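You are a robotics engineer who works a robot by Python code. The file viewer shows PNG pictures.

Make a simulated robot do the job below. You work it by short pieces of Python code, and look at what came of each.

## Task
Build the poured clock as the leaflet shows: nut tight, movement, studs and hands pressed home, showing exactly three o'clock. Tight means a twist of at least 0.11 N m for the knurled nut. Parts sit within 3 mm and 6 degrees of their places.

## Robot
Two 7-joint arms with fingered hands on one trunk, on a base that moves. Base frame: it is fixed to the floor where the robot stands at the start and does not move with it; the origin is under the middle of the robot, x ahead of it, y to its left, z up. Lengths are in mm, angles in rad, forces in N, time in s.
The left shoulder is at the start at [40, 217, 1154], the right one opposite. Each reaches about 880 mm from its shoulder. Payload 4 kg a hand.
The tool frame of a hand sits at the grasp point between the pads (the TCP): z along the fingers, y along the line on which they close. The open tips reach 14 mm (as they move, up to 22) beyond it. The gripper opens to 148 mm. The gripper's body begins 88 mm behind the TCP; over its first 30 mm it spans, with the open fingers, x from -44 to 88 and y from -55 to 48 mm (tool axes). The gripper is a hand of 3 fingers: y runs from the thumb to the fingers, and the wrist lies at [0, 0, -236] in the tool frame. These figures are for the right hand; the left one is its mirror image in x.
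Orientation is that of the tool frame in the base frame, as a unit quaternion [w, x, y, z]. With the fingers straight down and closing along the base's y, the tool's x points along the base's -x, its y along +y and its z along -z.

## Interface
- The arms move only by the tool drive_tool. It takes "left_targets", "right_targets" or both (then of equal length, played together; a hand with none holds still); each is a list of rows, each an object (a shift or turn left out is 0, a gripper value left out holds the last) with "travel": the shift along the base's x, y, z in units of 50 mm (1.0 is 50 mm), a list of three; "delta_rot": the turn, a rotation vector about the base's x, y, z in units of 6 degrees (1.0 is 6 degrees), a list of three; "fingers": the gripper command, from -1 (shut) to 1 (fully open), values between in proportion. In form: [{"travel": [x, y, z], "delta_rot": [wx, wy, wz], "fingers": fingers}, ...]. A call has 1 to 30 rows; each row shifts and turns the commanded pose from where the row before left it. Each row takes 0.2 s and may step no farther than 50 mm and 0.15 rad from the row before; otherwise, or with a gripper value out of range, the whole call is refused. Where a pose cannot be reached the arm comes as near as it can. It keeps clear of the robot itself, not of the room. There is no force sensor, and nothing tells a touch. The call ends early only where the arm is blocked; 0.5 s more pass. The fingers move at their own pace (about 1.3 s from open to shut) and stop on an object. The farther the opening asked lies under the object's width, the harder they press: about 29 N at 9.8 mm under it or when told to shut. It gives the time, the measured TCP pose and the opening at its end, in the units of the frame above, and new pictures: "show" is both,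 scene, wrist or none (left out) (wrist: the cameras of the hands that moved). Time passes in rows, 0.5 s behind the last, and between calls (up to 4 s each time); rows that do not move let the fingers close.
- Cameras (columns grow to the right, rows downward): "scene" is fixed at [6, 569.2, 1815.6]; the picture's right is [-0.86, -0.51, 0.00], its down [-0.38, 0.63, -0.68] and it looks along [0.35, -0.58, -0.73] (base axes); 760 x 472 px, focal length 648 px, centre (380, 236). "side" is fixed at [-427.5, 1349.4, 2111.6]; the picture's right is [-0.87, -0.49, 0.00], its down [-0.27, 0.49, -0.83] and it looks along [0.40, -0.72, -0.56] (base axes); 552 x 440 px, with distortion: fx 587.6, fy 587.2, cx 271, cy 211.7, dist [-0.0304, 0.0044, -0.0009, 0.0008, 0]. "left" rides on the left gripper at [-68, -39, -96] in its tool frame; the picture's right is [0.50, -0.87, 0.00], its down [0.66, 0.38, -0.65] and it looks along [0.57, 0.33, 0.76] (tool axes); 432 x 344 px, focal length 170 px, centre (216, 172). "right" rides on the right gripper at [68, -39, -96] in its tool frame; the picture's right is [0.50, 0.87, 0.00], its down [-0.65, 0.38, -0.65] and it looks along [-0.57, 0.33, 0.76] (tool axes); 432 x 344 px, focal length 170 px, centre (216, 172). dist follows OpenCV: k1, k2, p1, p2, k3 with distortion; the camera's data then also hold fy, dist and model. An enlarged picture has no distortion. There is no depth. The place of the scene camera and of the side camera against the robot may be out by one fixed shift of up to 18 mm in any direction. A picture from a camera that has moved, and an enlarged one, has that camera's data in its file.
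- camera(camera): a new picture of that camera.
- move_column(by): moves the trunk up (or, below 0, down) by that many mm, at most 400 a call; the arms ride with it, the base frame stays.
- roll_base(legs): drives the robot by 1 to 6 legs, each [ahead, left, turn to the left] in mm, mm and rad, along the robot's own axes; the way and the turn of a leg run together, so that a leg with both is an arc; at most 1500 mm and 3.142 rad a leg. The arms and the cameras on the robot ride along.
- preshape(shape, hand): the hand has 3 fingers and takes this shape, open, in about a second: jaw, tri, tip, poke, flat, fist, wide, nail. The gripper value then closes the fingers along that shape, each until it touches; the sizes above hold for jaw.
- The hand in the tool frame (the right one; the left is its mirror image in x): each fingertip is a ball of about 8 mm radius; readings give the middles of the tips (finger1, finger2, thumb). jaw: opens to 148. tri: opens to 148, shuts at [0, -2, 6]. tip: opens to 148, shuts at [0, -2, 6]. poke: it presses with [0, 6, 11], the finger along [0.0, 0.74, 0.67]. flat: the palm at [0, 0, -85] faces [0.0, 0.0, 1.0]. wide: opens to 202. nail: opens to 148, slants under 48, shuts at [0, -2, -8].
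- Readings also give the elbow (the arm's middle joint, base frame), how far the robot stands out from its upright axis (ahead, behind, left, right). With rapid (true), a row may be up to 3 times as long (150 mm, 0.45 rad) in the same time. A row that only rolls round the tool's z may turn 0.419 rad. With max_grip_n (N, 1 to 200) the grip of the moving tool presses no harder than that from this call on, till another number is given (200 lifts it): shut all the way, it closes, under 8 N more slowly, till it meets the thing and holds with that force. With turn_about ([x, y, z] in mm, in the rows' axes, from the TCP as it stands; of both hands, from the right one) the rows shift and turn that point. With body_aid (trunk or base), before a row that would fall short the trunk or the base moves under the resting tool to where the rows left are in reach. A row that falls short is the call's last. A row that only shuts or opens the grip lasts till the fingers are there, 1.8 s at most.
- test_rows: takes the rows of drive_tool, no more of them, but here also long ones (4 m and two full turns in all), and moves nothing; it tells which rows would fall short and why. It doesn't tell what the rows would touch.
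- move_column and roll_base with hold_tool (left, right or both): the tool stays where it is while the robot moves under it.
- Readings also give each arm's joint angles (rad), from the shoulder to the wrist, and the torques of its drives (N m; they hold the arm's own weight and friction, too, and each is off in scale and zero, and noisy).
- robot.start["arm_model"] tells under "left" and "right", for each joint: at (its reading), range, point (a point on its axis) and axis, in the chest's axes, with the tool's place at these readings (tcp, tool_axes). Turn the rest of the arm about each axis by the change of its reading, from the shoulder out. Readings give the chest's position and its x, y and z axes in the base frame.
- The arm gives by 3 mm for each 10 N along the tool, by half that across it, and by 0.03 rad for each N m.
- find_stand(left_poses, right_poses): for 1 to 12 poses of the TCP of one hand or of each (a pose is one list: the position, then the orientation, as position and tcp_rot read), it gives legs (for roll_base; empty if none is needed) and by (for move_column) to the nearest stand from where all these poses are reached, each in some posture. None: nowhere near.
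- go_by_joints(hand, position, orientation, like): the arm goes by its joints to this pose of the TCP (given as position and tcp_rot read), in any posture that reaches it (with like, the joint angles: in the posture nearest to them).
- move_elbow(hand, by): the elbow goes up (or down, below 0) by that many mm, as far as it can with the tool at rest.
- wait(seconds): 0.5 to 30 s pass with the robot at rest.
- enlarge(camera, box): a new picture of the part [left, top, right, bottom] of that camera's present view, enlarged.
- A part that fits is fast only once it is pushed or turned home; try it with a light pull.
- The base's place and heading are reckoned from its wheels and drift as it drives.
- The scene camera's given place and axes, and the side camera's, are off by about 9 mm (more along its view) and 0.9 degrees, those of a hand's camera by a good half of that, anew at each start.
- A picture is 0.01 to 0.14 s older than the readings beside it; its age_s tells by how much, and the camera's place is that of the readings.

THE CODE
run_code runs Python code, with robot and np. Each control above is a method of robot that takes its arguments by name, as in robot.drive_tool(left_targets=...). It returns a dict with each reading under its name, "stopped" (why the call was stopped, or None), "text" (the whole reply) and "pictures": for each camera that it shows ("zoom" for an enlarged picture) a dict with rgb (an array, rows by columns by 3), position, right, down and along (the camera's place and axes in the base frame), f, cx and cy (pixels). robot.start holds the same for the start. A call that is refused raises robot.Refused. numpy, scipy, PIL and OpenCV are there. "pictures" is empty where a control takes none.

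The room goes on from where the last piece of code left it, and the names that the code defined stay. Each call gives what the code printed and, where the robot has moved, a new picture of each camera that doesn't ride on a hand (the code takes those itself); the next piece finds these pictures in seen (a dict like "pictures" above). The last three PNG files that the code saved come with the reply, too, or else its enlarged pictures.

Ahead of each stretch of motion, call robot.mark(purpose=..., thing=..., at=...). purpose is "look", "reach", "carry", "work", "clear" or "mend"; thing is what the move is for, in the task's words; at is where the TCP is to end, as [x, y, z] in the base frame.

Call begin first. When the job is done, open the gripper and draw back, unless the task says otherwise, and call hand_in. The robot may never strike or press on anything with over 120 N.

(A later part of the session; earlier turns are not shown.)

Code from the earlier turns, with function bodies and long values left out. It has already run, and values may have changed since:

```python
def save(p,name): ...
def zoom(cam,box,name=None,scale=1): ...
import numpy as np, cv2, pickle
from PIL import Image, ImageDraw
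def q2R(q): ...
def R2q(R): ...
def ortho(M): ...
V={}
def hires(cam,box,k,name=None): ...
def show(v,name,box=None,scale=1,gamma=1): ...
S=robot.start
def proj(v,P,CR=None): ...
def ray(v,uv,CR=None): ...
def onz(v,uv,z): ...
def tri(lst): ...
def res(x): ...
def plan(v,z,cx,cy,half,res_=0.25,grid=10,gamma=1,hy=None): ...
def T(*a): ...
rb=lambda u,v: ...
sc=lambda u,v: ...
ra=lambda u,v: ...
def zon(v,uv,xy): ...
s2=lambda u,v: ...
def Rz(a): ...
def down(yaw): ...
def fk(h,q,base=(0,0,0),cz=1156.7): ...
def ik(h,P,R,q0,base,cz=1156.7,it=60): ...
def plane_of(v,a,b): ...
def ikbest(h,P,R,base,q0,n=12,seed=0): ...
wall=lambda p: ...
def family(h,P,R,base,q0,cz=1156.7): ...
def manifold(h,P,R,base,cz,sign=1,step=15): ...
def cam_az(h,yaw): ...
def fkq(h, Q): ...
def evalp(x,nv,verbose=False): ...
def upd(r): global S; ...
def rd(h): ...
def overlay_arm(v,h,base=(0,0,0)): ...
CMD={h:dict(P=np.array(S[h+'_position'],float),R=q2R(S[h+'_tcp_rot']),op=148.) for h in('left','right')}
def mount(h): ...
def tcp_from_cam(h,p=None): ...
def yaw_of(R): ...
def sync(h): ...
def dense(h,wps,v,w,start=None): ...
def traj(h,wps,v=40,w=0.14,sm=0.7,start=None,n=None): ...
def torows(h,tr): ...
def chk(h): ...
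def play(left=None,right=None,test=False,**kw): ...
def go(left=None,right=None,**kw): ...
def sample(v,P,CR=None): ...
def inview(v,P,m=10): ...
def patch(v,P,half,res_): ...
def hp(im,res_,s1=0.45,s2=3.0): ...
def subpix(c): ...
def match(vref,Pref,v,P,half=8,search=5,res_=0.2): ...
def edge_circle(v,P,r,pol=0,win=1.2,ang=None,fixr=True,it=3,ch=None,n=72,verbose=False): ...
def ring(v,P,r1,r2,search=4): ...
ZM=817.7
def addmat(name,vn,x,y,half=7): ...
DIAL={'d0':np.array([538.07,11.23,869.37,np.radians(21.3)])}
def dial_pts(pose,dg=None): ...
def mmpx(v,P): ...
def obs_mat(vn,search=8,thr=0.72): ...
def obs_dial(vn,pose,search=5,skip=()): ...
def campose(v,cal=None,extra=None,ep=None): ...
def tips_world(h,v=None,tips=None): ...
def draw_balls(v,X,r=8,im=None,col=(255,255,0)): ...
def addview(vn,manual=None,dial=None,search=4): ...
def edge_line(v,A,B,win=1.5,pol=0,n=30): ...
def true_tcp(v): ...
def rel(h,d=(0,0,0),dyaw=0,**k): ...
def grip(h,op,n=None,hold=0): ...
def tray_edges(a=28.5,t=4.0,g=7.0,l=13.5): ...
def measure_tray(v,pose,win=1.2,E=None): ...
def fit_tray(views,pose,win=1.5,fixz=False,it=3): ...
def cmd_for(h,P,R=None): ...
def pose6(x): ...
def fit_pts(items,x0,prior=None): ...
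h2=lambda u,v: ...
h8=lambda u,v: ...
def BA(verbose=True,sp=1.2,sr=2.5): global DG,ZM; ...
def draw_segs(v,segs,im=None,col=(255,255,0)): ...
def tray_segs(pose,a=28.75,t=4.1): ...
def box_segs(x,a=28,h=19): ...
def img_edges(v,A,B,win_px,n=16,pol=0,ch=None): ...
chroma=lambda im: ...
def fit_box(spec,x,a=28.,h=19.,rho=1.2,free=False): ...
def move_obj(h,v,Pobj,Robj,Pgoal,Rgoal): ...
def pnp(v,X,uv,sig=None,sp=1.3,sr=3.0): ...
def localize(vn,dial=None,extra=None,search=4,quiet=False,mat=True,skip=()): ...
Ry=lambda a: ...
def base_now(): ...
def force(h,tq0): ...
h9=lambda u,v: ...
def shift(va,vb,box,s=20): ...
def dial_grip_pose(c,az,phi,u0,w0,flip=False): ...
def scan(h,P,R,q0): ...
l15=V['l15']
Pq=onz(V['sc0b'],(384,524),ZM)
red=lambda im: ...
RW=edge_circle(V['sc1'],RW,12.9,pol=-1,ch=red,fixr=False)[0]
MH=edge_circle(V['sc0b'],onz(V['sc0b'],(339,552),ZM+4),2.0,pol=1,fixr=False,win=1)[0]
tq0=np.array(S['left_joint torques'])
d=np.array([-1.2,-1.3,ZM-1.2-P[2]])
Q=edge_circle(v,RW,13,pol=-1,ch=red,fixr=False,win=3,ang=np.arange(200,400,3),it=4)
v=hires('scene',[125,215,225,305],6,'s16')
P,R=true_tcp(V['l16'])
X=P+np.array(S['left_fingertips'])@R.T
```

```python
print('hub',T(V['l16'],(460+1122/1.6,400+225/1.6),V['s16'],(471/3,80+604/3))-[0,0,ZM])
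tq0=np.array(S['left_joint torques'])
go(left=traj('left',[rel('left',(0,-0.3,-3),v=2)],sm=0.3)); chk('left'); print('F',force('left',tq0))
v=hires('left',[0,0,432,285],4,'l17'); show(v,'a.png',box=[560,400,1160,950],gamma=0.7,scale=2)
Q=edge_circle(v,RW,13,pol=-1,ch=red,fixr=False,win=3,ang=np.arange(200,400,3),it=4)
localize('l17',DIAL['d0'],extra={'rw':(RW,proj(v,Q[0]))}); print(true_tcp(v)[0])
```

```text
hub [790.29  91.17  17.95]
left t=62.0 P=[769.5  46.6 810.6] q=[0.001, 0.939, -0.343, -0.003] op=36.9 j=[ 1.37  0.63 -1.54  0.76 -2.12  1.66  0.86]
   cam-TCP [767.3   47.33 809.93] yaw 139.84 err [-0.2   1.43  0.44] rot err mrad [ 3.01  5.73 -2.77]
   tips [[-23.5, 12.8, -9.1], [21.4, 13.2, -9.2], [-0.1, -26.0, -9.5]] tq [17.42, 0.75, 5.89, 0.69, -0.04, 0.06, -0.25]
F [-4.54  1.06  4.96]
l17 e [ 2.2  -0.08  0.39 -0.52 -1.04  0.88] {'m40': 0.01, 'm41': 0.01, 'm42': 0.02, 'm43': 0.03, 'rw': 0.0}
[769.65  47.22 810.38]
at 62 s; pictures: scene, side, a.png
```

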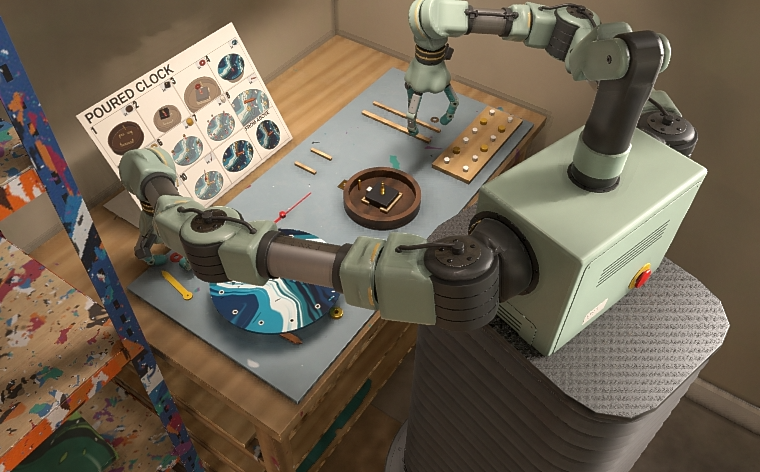

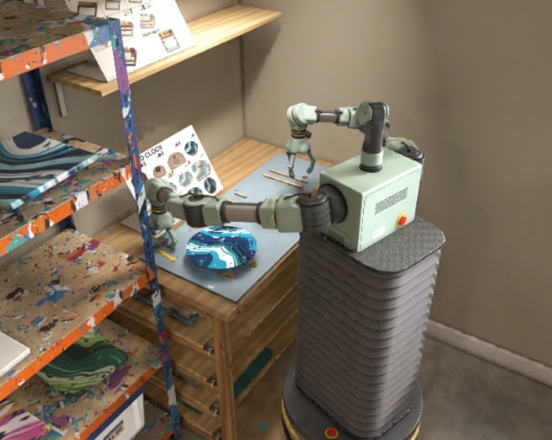

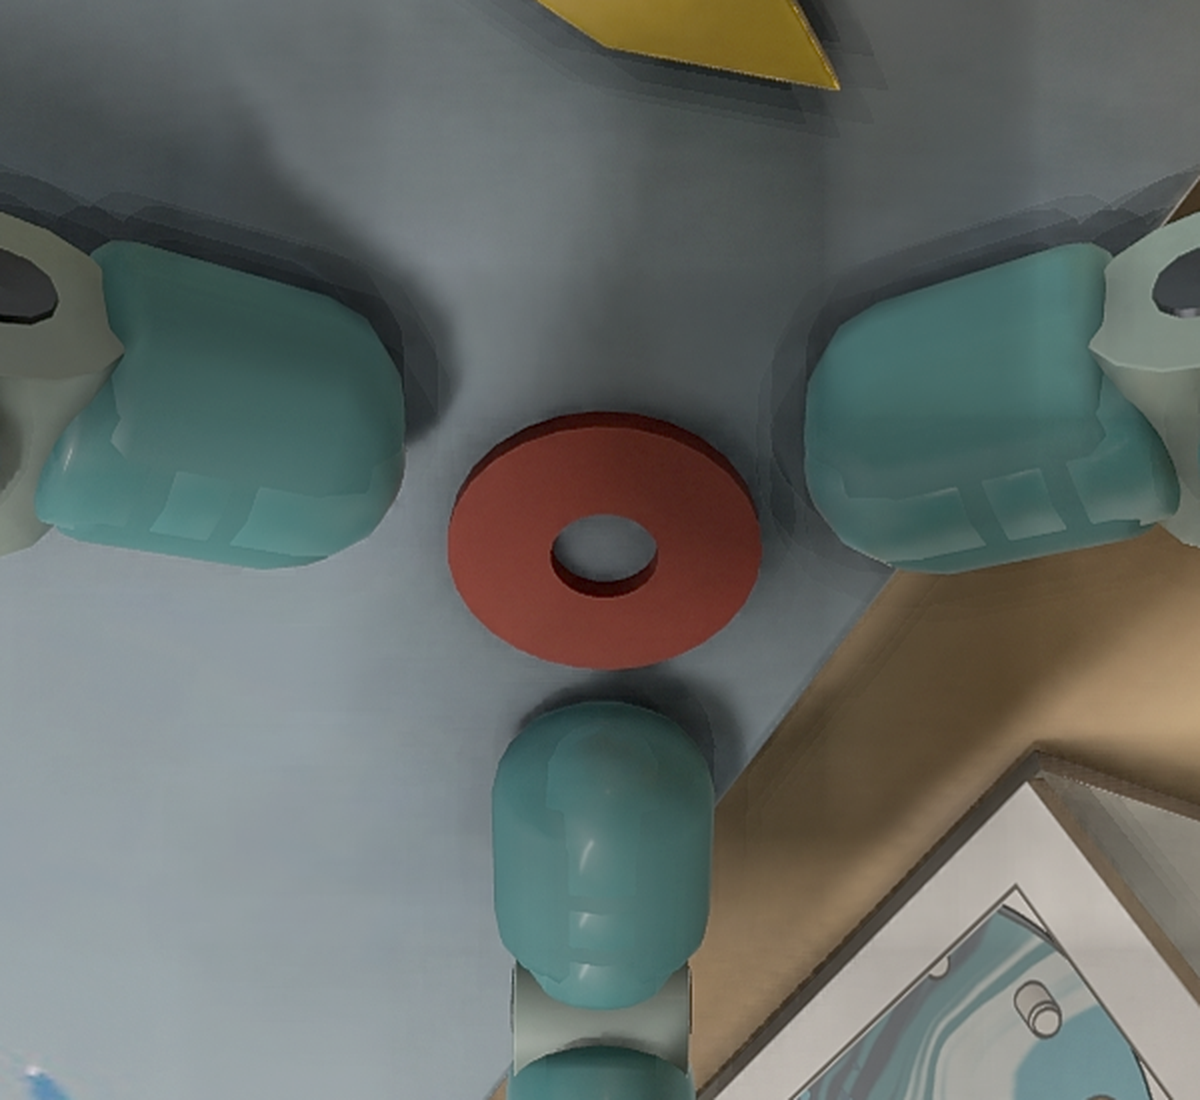

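```python
grip('left',0,n=5); chk('left')
v=hires('left',[140,100,290,240],6,'l18'); show(v,'a.png',gamma=0.7,scale=1.3)
```

```text
left t=62.8 P=[769.8  46.4 810.9] q=[0.0, 0.939, -0.343, -0.002] op=22.6 j=[ 1.37  0.63 -1.54  0.76 -2.12  1.66  0.86]
   cam-TCP [767.55  47.14 810.13] yaw 139.83 err [0.05 1.24 0.65] rot err mrad [ 3.16  5.01 -3.03]
   tips [[-14.8, 9.1, -8.3], [15.5, 9.3, -8.1], [-0.2, -19.1, -8.1]] tq [16.83, 1.42, 5.18, 1.4, -0.02, 0.08, -0.21]
at 63 s; pictures: scene, side, a.png
```

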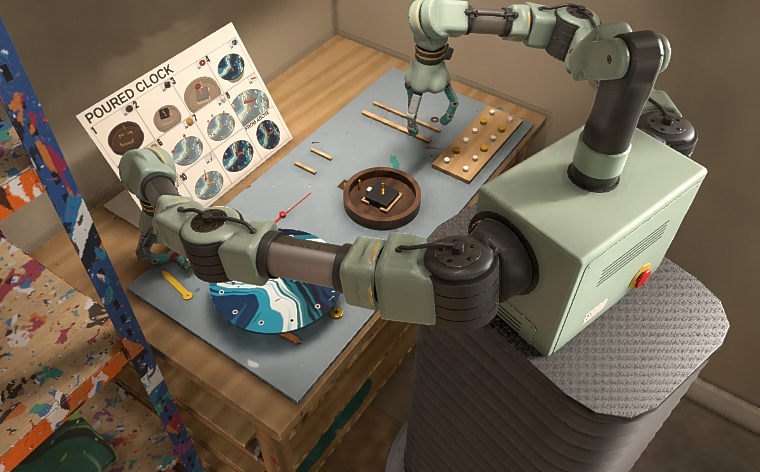

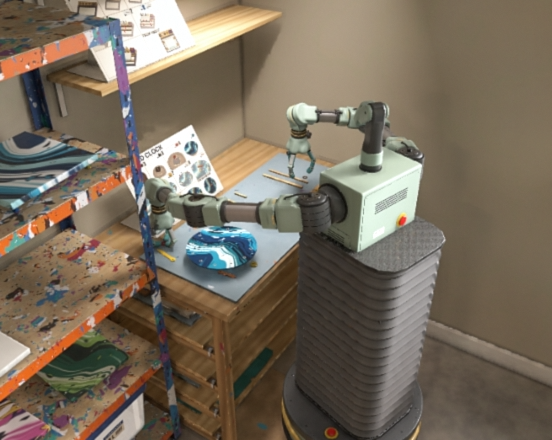

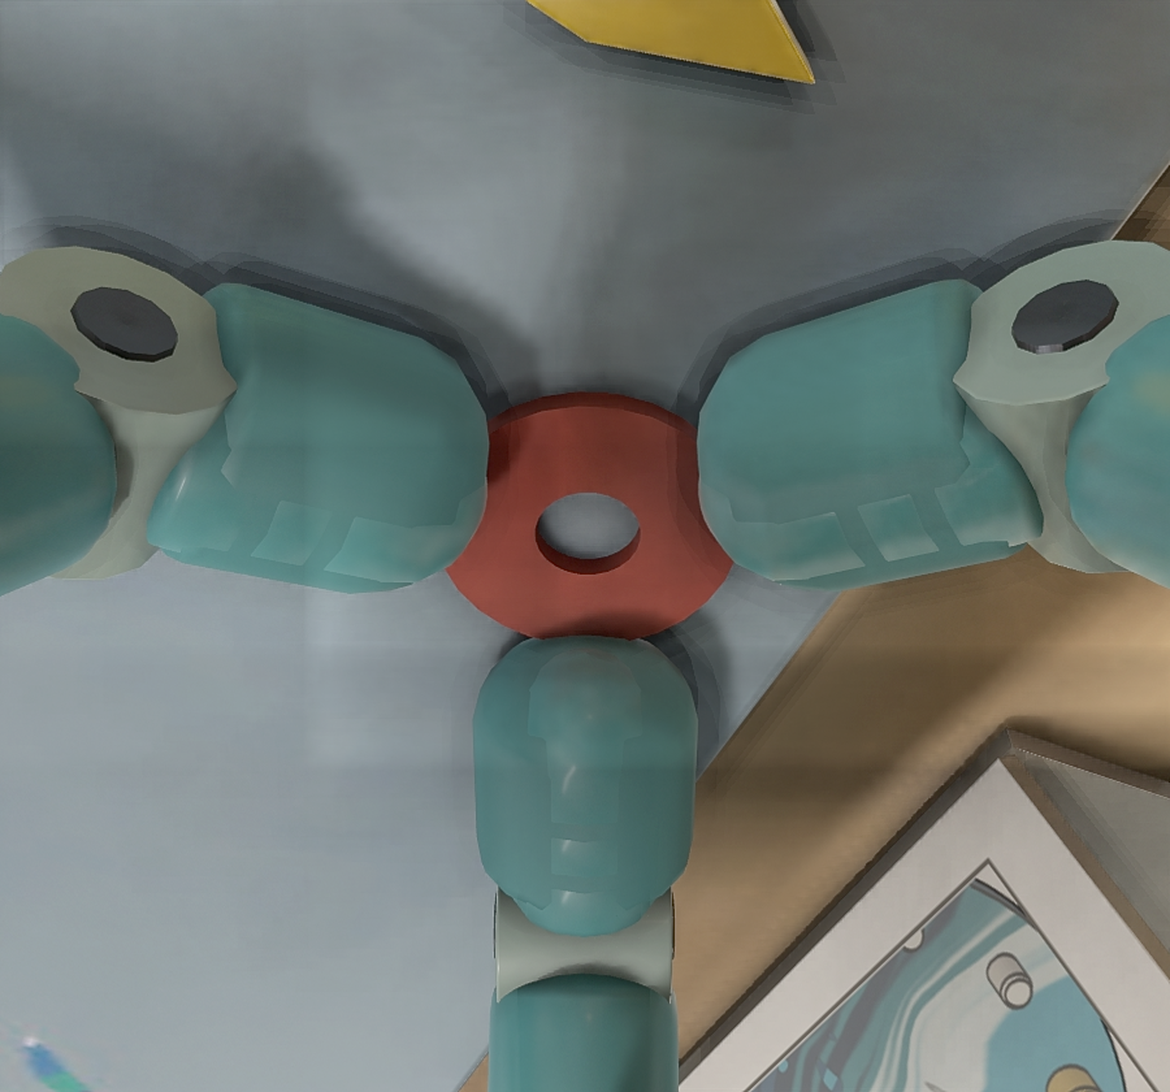

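```python
robot.mark(purpose='carry',thing='red rubber washer',at=[494,-309,845])
go(left=traj('left',[rel('left',(0,0,20),v=8)],sm=0.3)); chk('left')
v=hires('left',[140,100,290,240],6,'l19'); show(v,'a.png',gamma=0.7,scale=1.3)
```

```text
left t=64.1 P=[769.5  46.  830. ] q=[0.001, 0.939, -0.343, -0.003] op=20.0 j=[ 1.4   0.64 -1.55  0.79 -2.12  1.7   0.86]
   cam-TCP [768.12  47.61 829.3 ] yaw 139.89 err [ 0.62  1.71 -0.19] rot err mrad [ 4.6   6.19 -1.96]
   tips [[-14.8, 9.1, -8.3], [16.3, 8.0, -7.9], [-0.2, -19.1, -8.1]] tq [19.47, 0.98, 6.59, 0.63, -0.02, 0.15, -0.31]
at 64 s; pictures: scene, side, a.png
```

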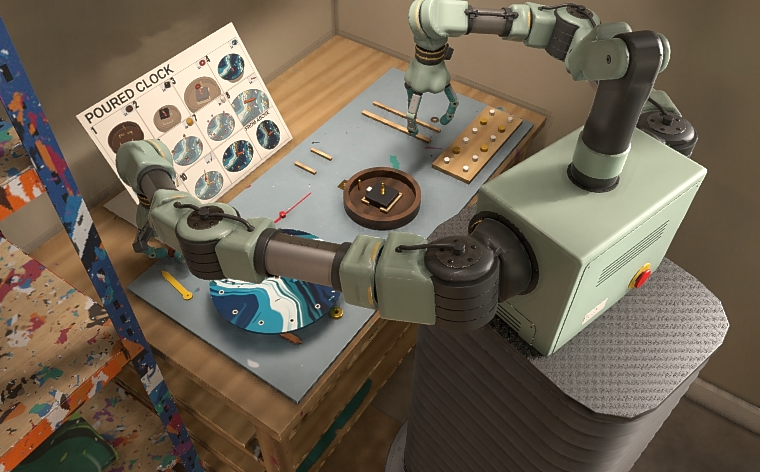

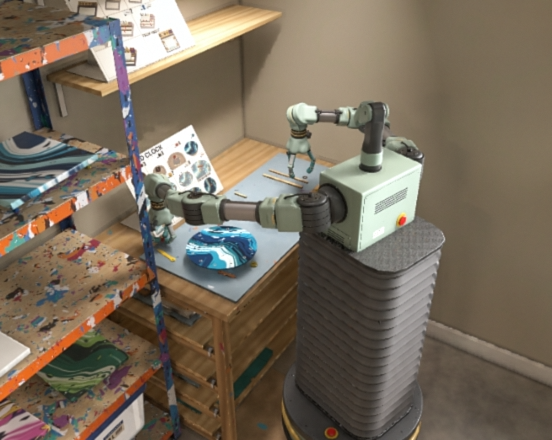

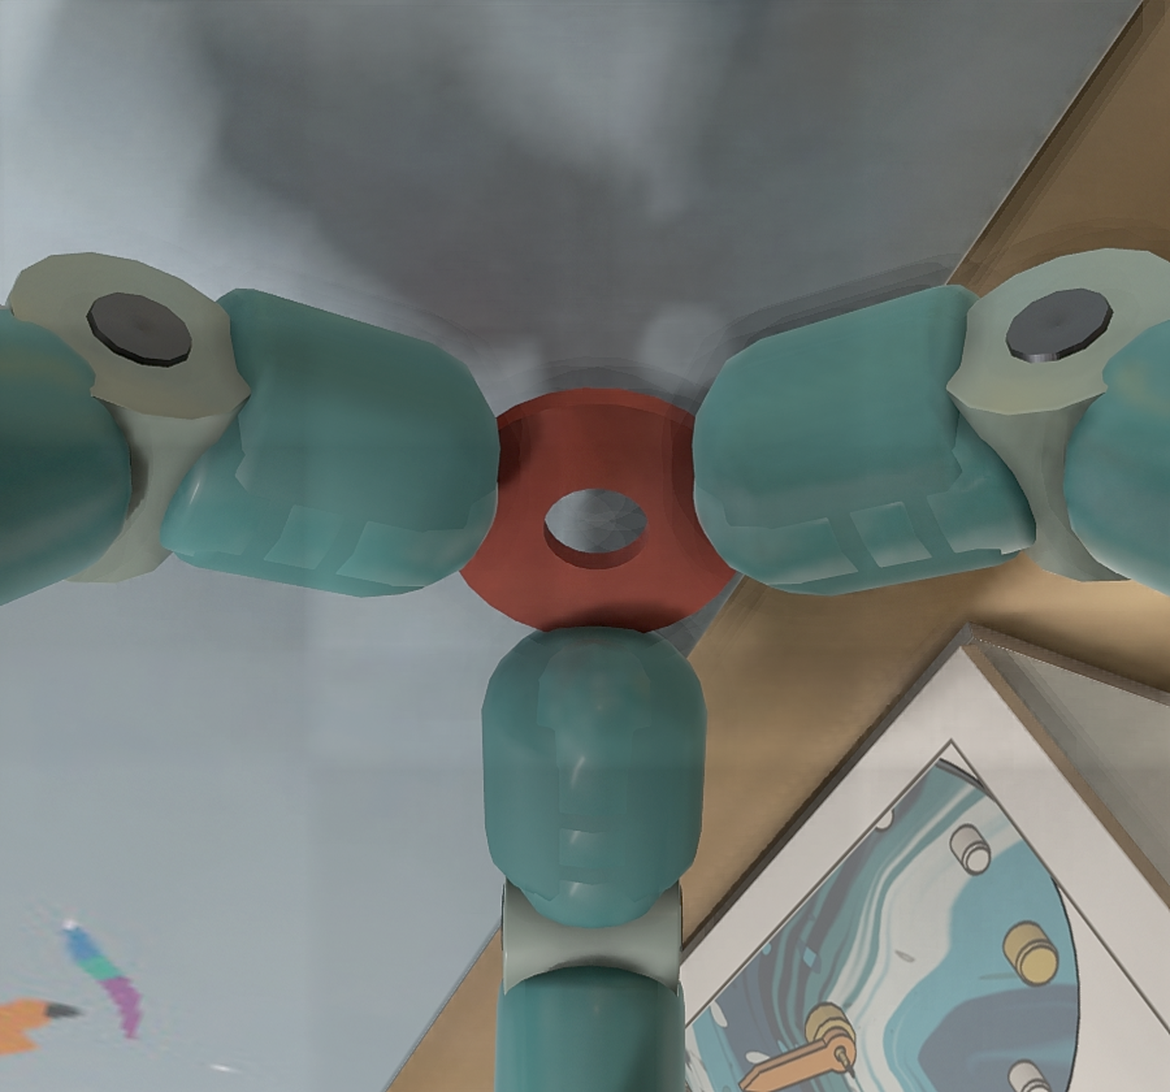

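```python
l19=V['l19']; l19['ep']=1
P,R=true_tcp(l19); Qh=edge_circle(l19,onz(l19,(595/1.3,528/1.3),P[2]+4.8),4.4,pol=0,fixr=False,win=1,ang=np.arange(200,380,3)); print(Qh); WT=R.T@(Qh[0]-P); print('washer in tool',WT)
SH=np.array([493.75,-308.75,876.7]); P0=CMD['left']['P']
off=down(30)@(WT*[1,1,0]); Pe=np.array([SH[0]-off[0]-1,SH[1]-off[1]-1,SH[2]+3])
tr=traj('left',[dict(P=[P0[0]-10,P0[1]-10,895],R=down(130),v=30),dict(P=[640,-130,912],R=down(80)),dict(P=Pe+[5,8,20],R=down(32)),dict(P=Pe,R=down(30),v=12)]); print(len(tr))
go(left=tr); chk('left')
v=hires('left',[0,0,432,260],4,'l20'); show(v,'a.png',gamma=0.7,scale=0.9)
v=hires('scene',[330,150,440,245],6,'sc20'); show(v,'b.png',scale=2,gamma=0.6)
localize('l20',DIAL['d0'])
```

```text
(array([767.55,  48.57, 834.1 ]), np.float64(4.3402733171579895), 0.024831281143084832, np.float64(0.7833333333333333))
washer in tool [-1.09 -0.37 -4.79]
19
left t=68.5 P=[ 492.6 -311.3  881.4] q=[0.0, -0.259, 0.966, -0.002] op=20.2 j=[ 1.58  0.14 -1.7   1.54 -2.1   1.73  0.17]
   cam-TCP [ 491.79 -309.44  880.44] yaw 29.94 err [0.17 0.53 0.74] rot err mrad [-1.32 -3.26 -1.09]
   tips [[-15.2, 8.5, -7.7], [15.2, 8.3, -8.6], [-0.2, -19.1, -8.1]] tq [18.26, 0.4, 9.42, 0.61, -0.06, 0.01, -0.22]
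l20 e [-1.24  0.04  0.66 -2.25 -2.97  2.38] {'m8': 0.45, 'm9': 0.27, 'm12': 0.07, 'm34': 0.02}
at 68 s; pictures: scene, side, a.png, b.png
```

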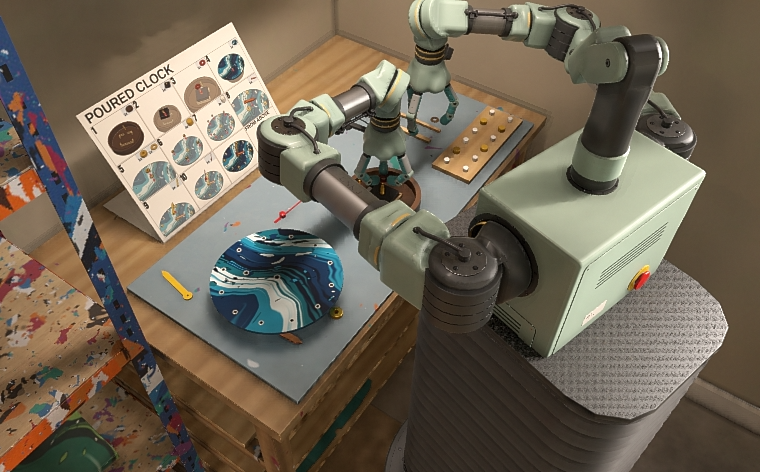

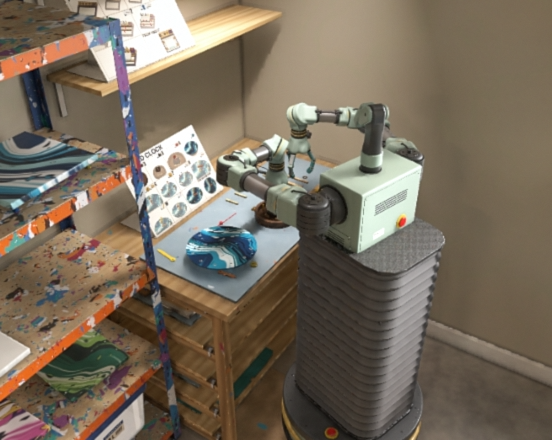

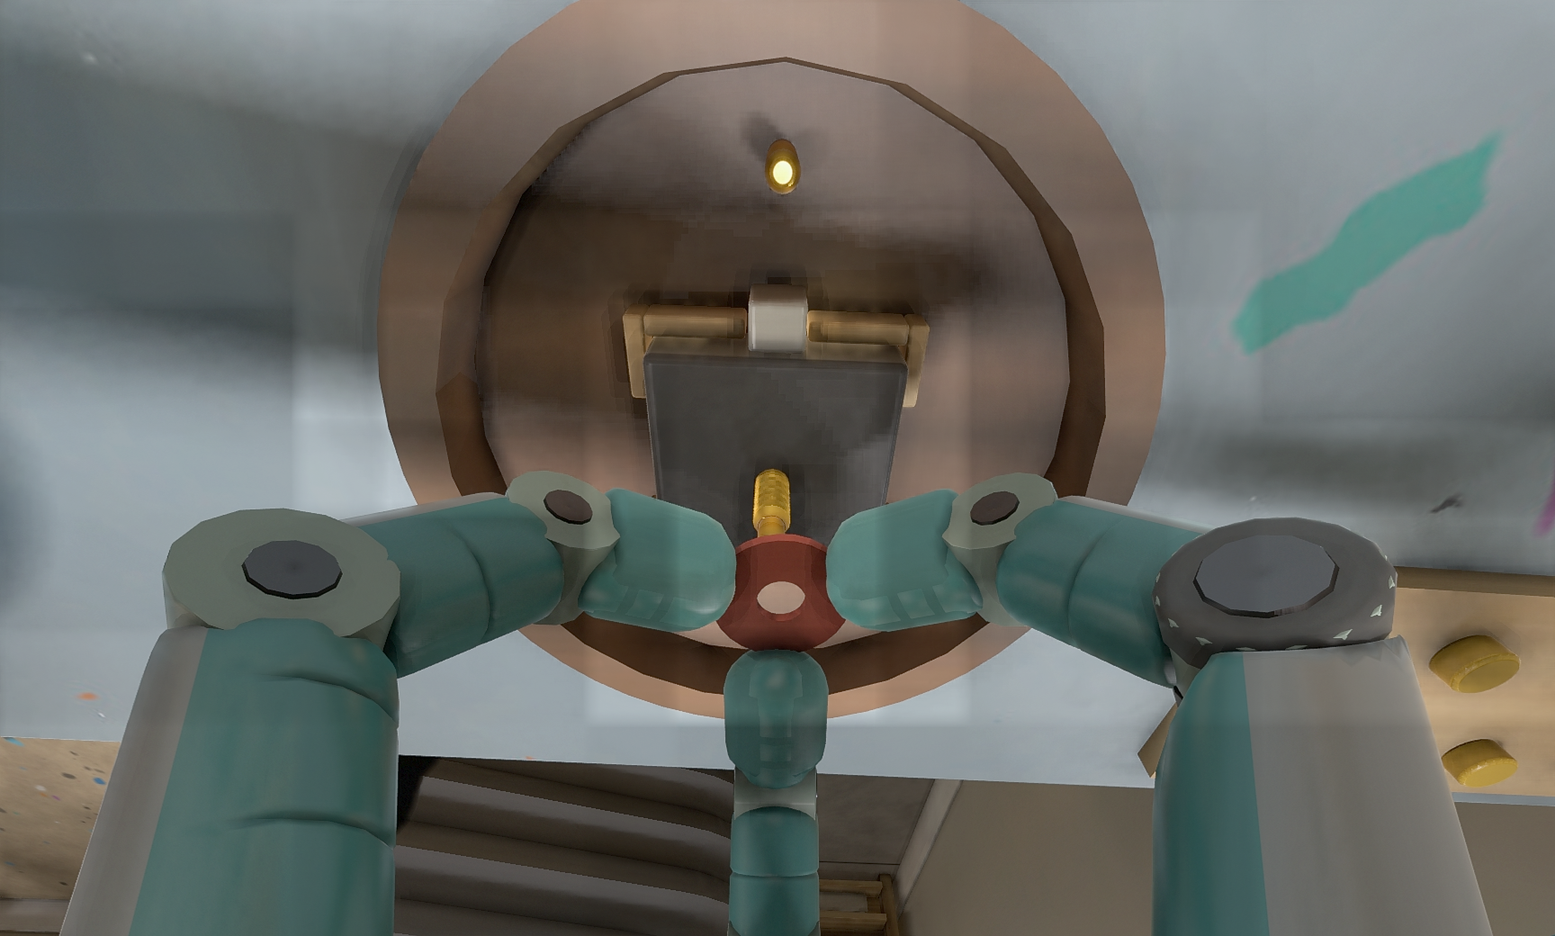

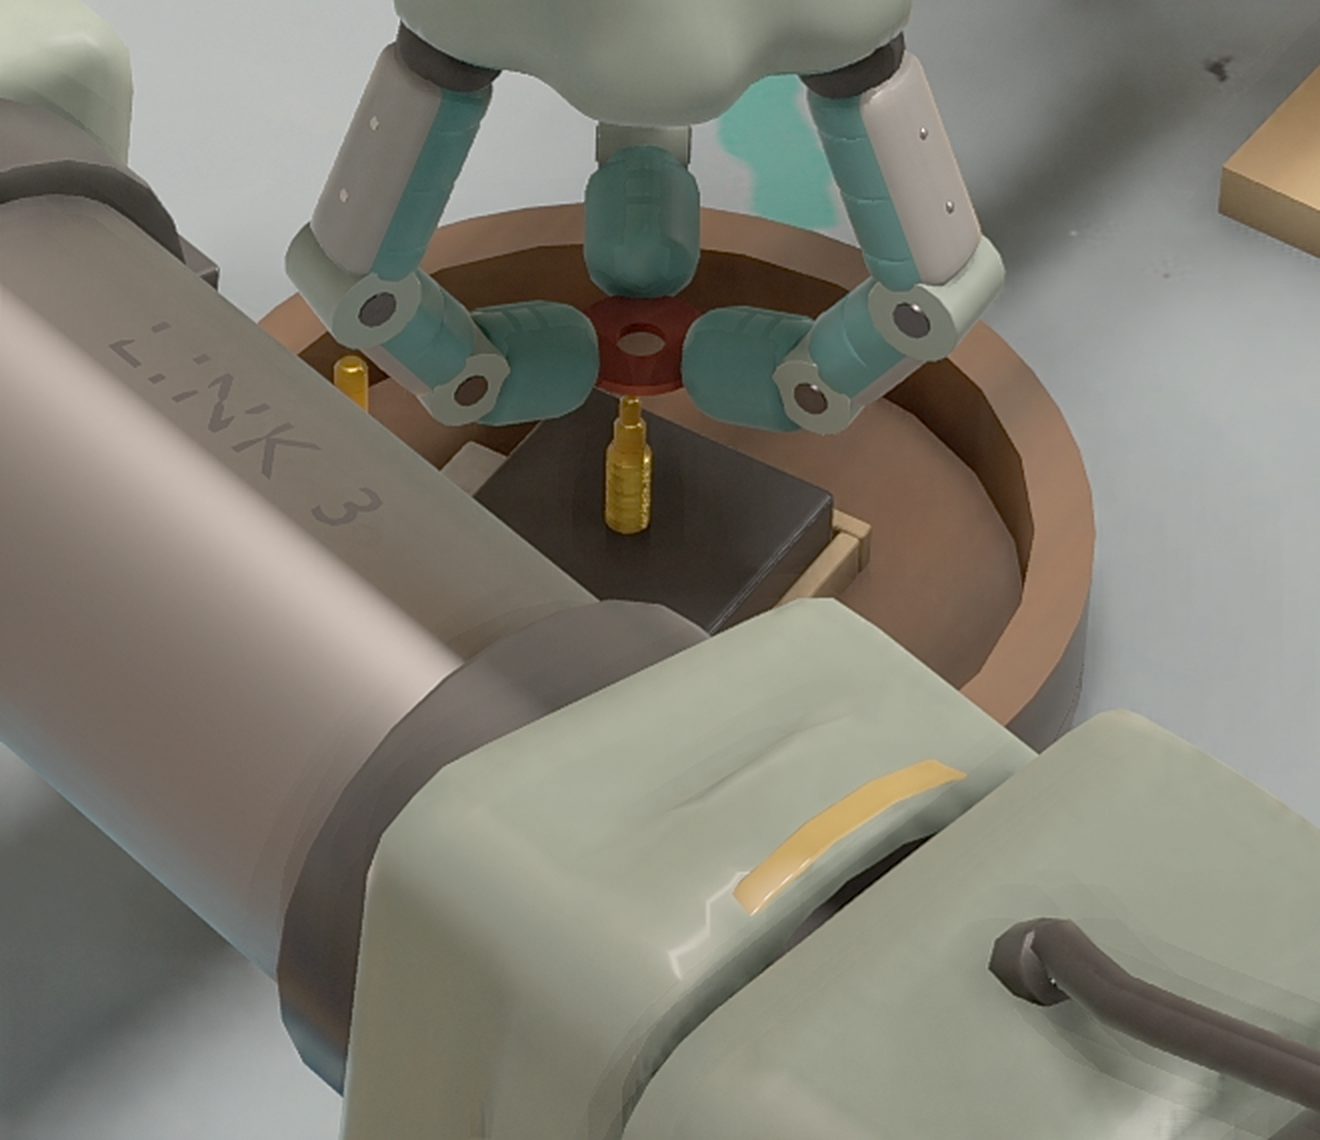

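```python
l20=V['l20']; s20=V['sc20']
PIN=np.array([554.0,-310.65,849.6])
Qs=edge_circle(l20,np.r_[SH[:2],841.7],4.0,pol=-1,ang=np.arange(-80,81,4),win=1.5,ch=lambda im:im[...,0]-im[...,2]); print('shaft foot',Qs)
localize('l20',DIAL['d0'],extra={'pin':(PIN,h9(782.5,172)),'foot':(np.r_[SH[:2],841.7],proj(l20,Qs[0]))})
W=T(s20,h2(641,342),l20,h9(781,598)); print('hole',W,W-SH)
print(proj(s20,W)*2,proj(l20,W)*.9)
P,R=true_tcp(l20); print('in tool',R.T@(W-P),P)
```

```text
shaft foot (array([ 492.92, -307.97,  841.7 ]), 4.0, 0.03119047410521597, np.float64(1.0))
l20 e [-0.35 -1.15 -0.25 -0.8   2.17  0.62] {'m8': 0.67, 'm9': 0.61, 'm12': 0.17, 'm34': 0.11, 'pin': 0.21, 'foot': 0.3}
hole [ 493.23 -310.9   884.33] [-0.52 -2.15  7.63]
[640.35 342.44] [781.56 598.51]
in tool [-1.63 -1.16 -3.97] [ 491.25 -310.71  880.35]
at 68 s; pictures: none, as the robot has not moved
```

```python
go(left=traj('left',[rel('left',(0.5,2.1,-4),n=1.5),rel('left',(0.5,2.1,-22),v=8)],sm=0.4)); chk('left')
v=hires('left',[140,100,290,240],6,'l21'); show(v,'a.png',gamma=0.7,scale=1.3)
v=hires('scene',[330,150,440,245],6,'sc21'); show(v,'b.png',box=[220,140,420,300],scale=5,gamma=0.6)
```

```text
left t=69.8 P=[ 492.3 -307.3  858.7] q=[0.0, -0.259, 0.966, -0.002] op=20.5 j=[ 1.54  0.14 -1.71  1.53 -2.12  1.7   0.19]
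   cam-TCP [ 490.24 -307.03  858.75] yaw 29.94 err [-1.88  0.84  1.05] rot err mrad [-2.27 -0.64 -1.06]
   tips [[-15.1, 7.5, -9.4], [15.1, 8.9, -9.5], [-0.2, -19.1, -8.1]] tq [16.79, -0.19, 8.64, 0.71, -0.07, 0.03, -0.26]
at 70 s; pictures: scene, side, a.png, b.png
```

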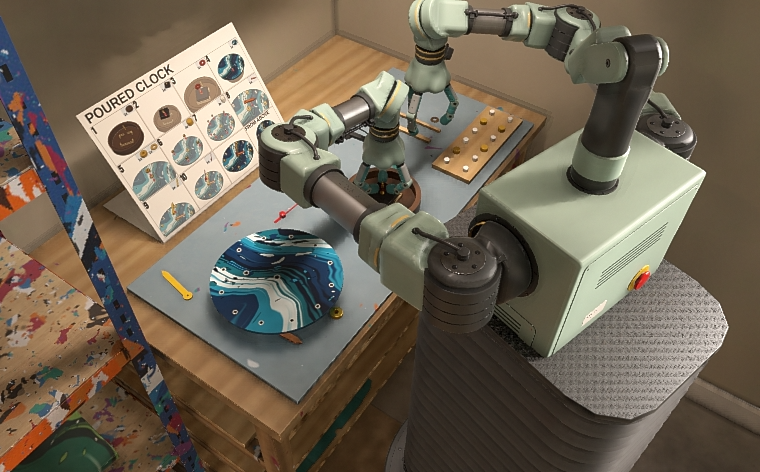

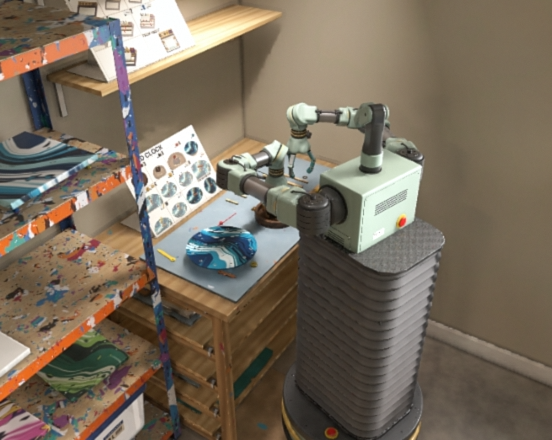

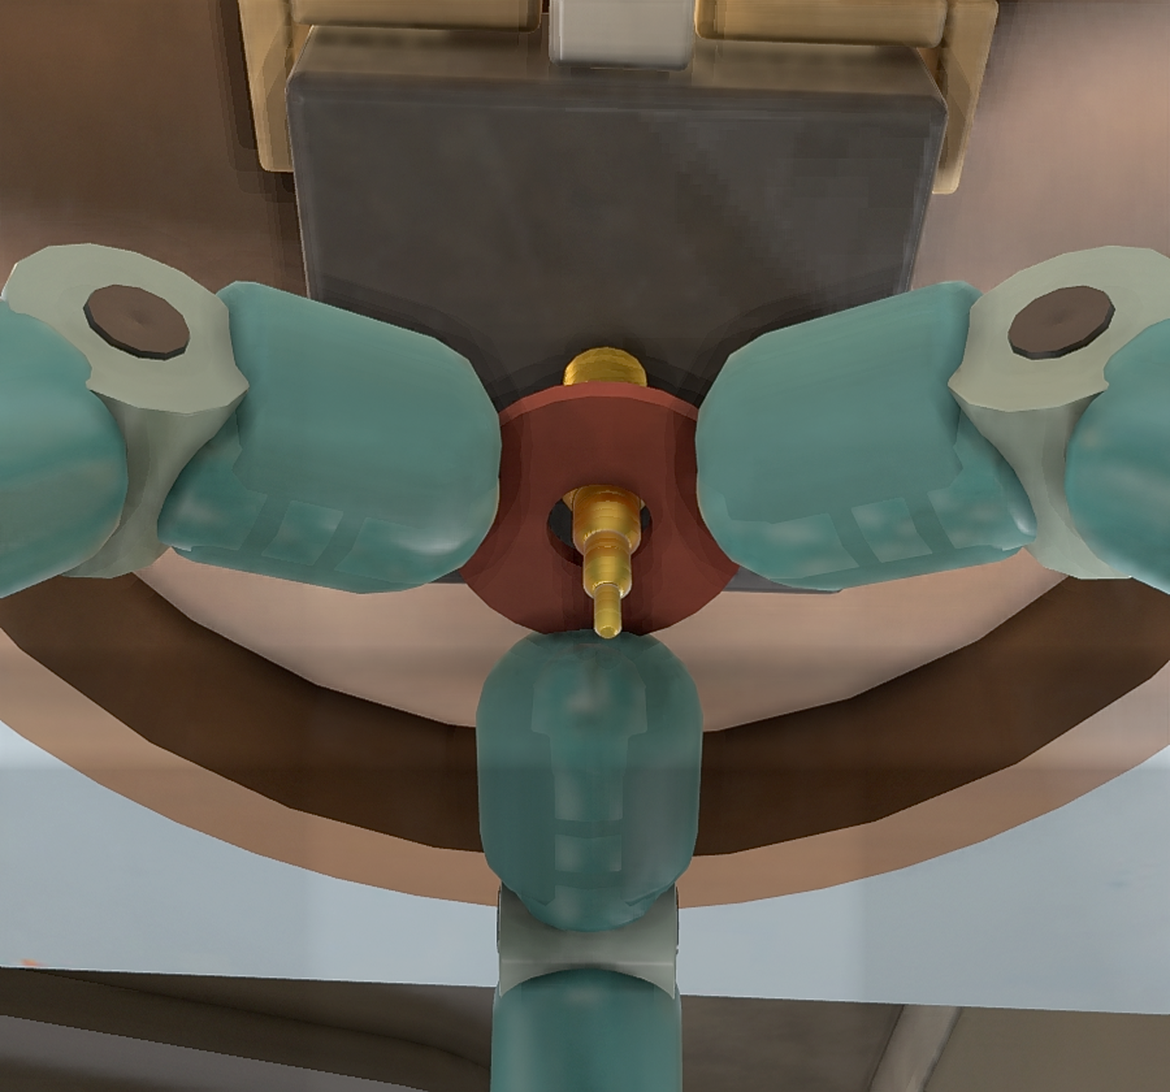

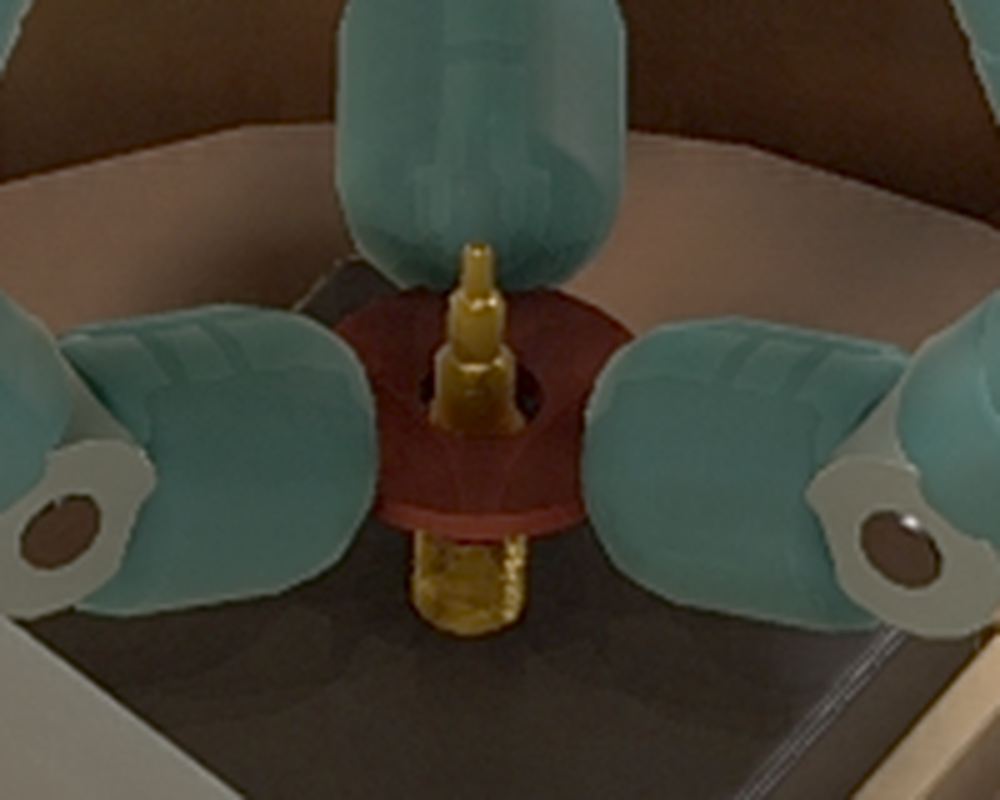

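```python
tq0=np.array(S['left_joint torques'])
go(left=traj('left',[rel('left',(1.0,-0.75,-0.3),n=1.5),rel('left',(1.0,-0.75,-18.3),v=6)],sm=0.4)); chk('left'); print(force('left',tq0))
v=hires('left',[140,100,290,240],6,'l22'); show(v,'a.png',gamma=0.7,scale=1.3)
v=hires('scene',[330,150,440,245],6,'sc22'); show(v,'b.png',box=[220,140,420,300],scale=5,gamma=0.6)
```

```text
left t=71.4 P=[ 494.4 -308.5  839.3] q=[-0.001, -0.259, 0.966, -0.002] op=20.8 j=[ 1.5   0.14 -1.73  1.51 -2.14  1.67  0.19]
   cam-TCP [ 492.51 -308.35  838.39] yaw 29.97 err [-0.61  0.27 -1.01] rot err mrad [-2.04 -1.35 -0.59]
   tips [[-15.5, 7.9, -7.6], [16.0, 9.2, -8.1], [-0.3, -19.0, -9.6]] tq [17.82, -0.17, 8.62, 0.84, -0.24, -0.21, -0.25]
[-0.09 -0.65 -1.84]
at 71 s; pictures: scene, side, a.png, b.png
```

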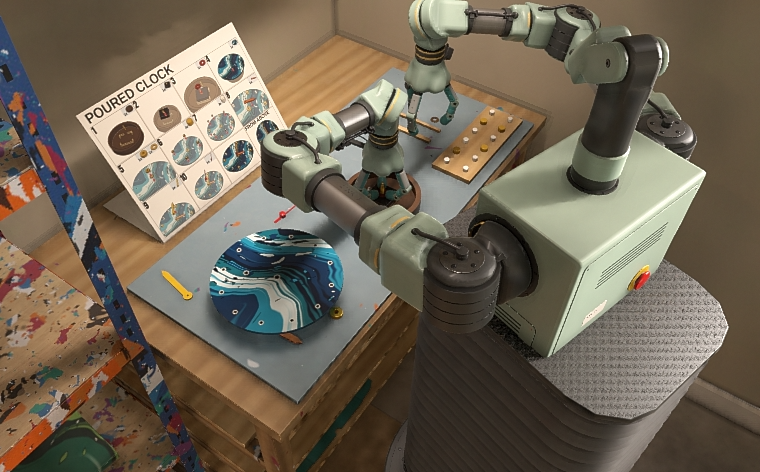

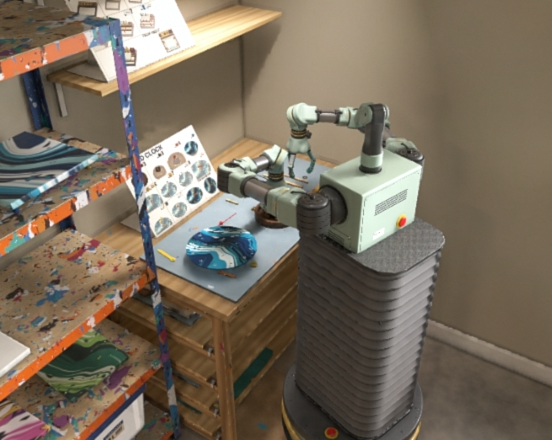

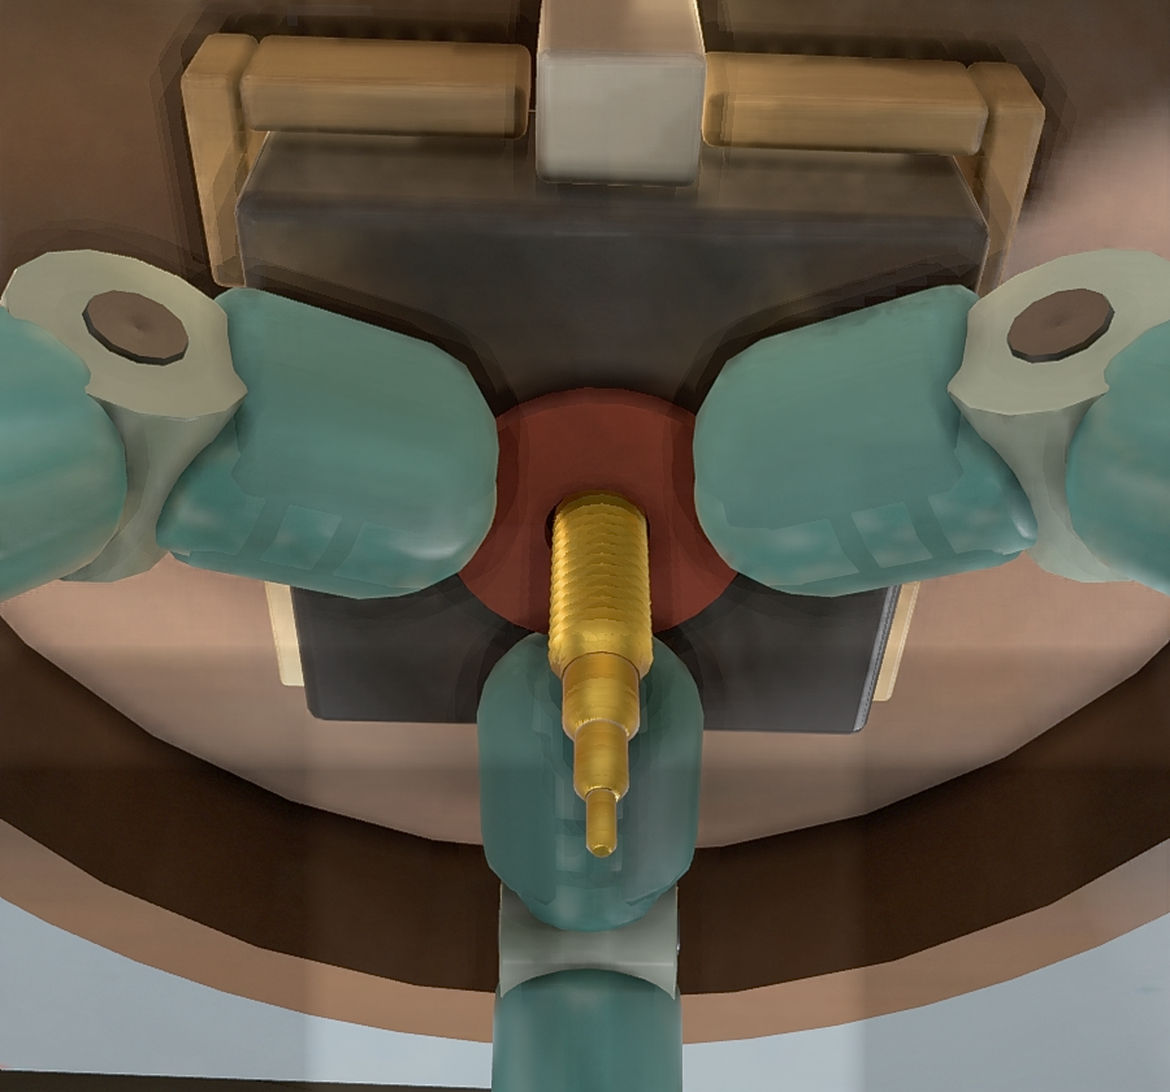

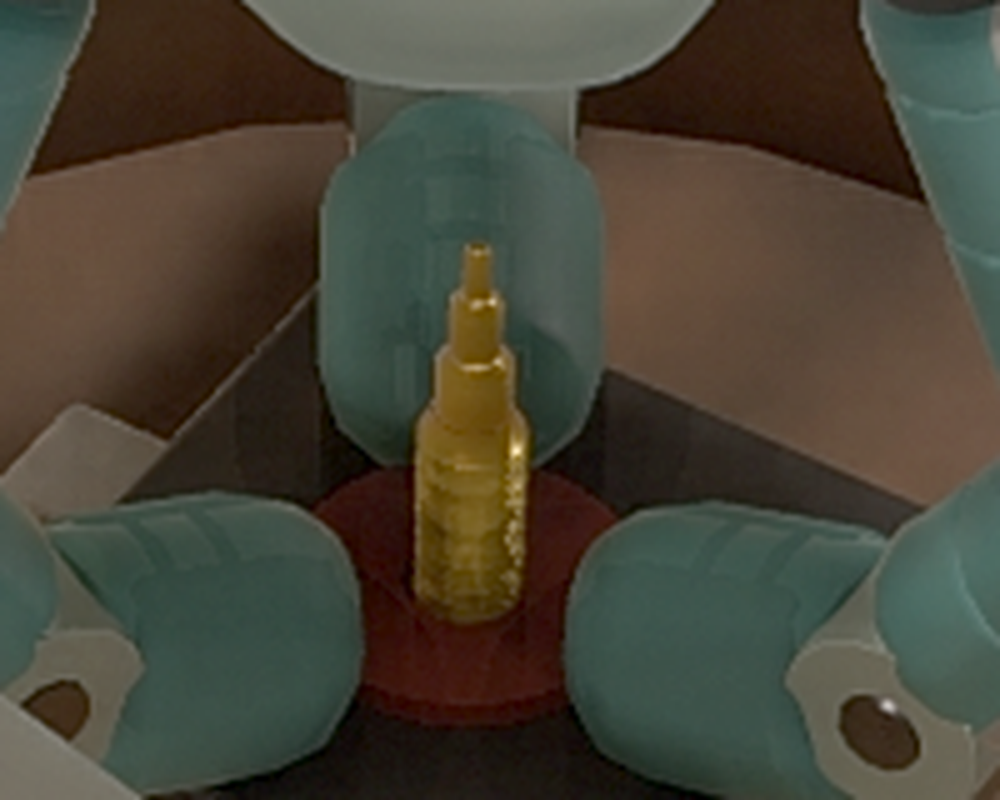

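```python
robot.mark(purpose='clear',thing='red rubber washer',at=[497,-270,935])
P0=CMD['left']['P'].copy()
go(left=traj('left',[dict(op=36,n=1.5),dict(P=P0+[0,0,52],v=22),dict(P=[497,-255,935],R=down(24))],sm=0.5))
robot.mark(purpose='reach',thing='dial',at=[516,125,861])
upd(robot.preshape(shape='jaw',hand='left')); CMD['left']['op']=148.; chk('left')
v=hires('left',[0,0,432,260],5,'l23'); show(v,'a.png',gamma=0.7,scale=0.7)
localize('l23',DIAL['d0'])
v=hires('scene',[195,215,355,350],6,'sc23'); show(v,'b.png',scale=1.2,gamma=0.8)
print(list(obs_dial('sc23',DIAL['d0'],2)))
```

```text
left t=74.5 P=[ 498.7 -254.4  934.1] q=[0.0, -0.207, 0.978, 0.0] op=143.9 j=[ 1.67  0.3  -1.67  1.71 -2.05  1.8   0.05]
   cam-TCP [ 497.31 -253.6   933.79] yaw 23.85 err [ 0.31  1.4  -1.21] rot err mrad [ 4.02 -1.88 -2.68]
   tips [[-69.4, 40.3, 6.8], [68.9, 39.9, 6.7], [0.2, -81.0, 6.7]] tq [17.79, 0.08, 9.89, 0.6, -0.11, 0.01, -0.23]
l23 e [ 0.28 -1.38  0.27 -1.07 -0.31 -0.41] {'m7': 0.05, 'm9': 0.02, 'm31': 0.05, 'm34': 0.05}
['dc', 'dp', 'd1', 'd2', 'd3', 'd4', 'd5', 'd6', 'd7', 'd8', 'd9', 'd10', 'd11', 'd12']
at 74 s; pictures: scene, side, a.png, b.png
```

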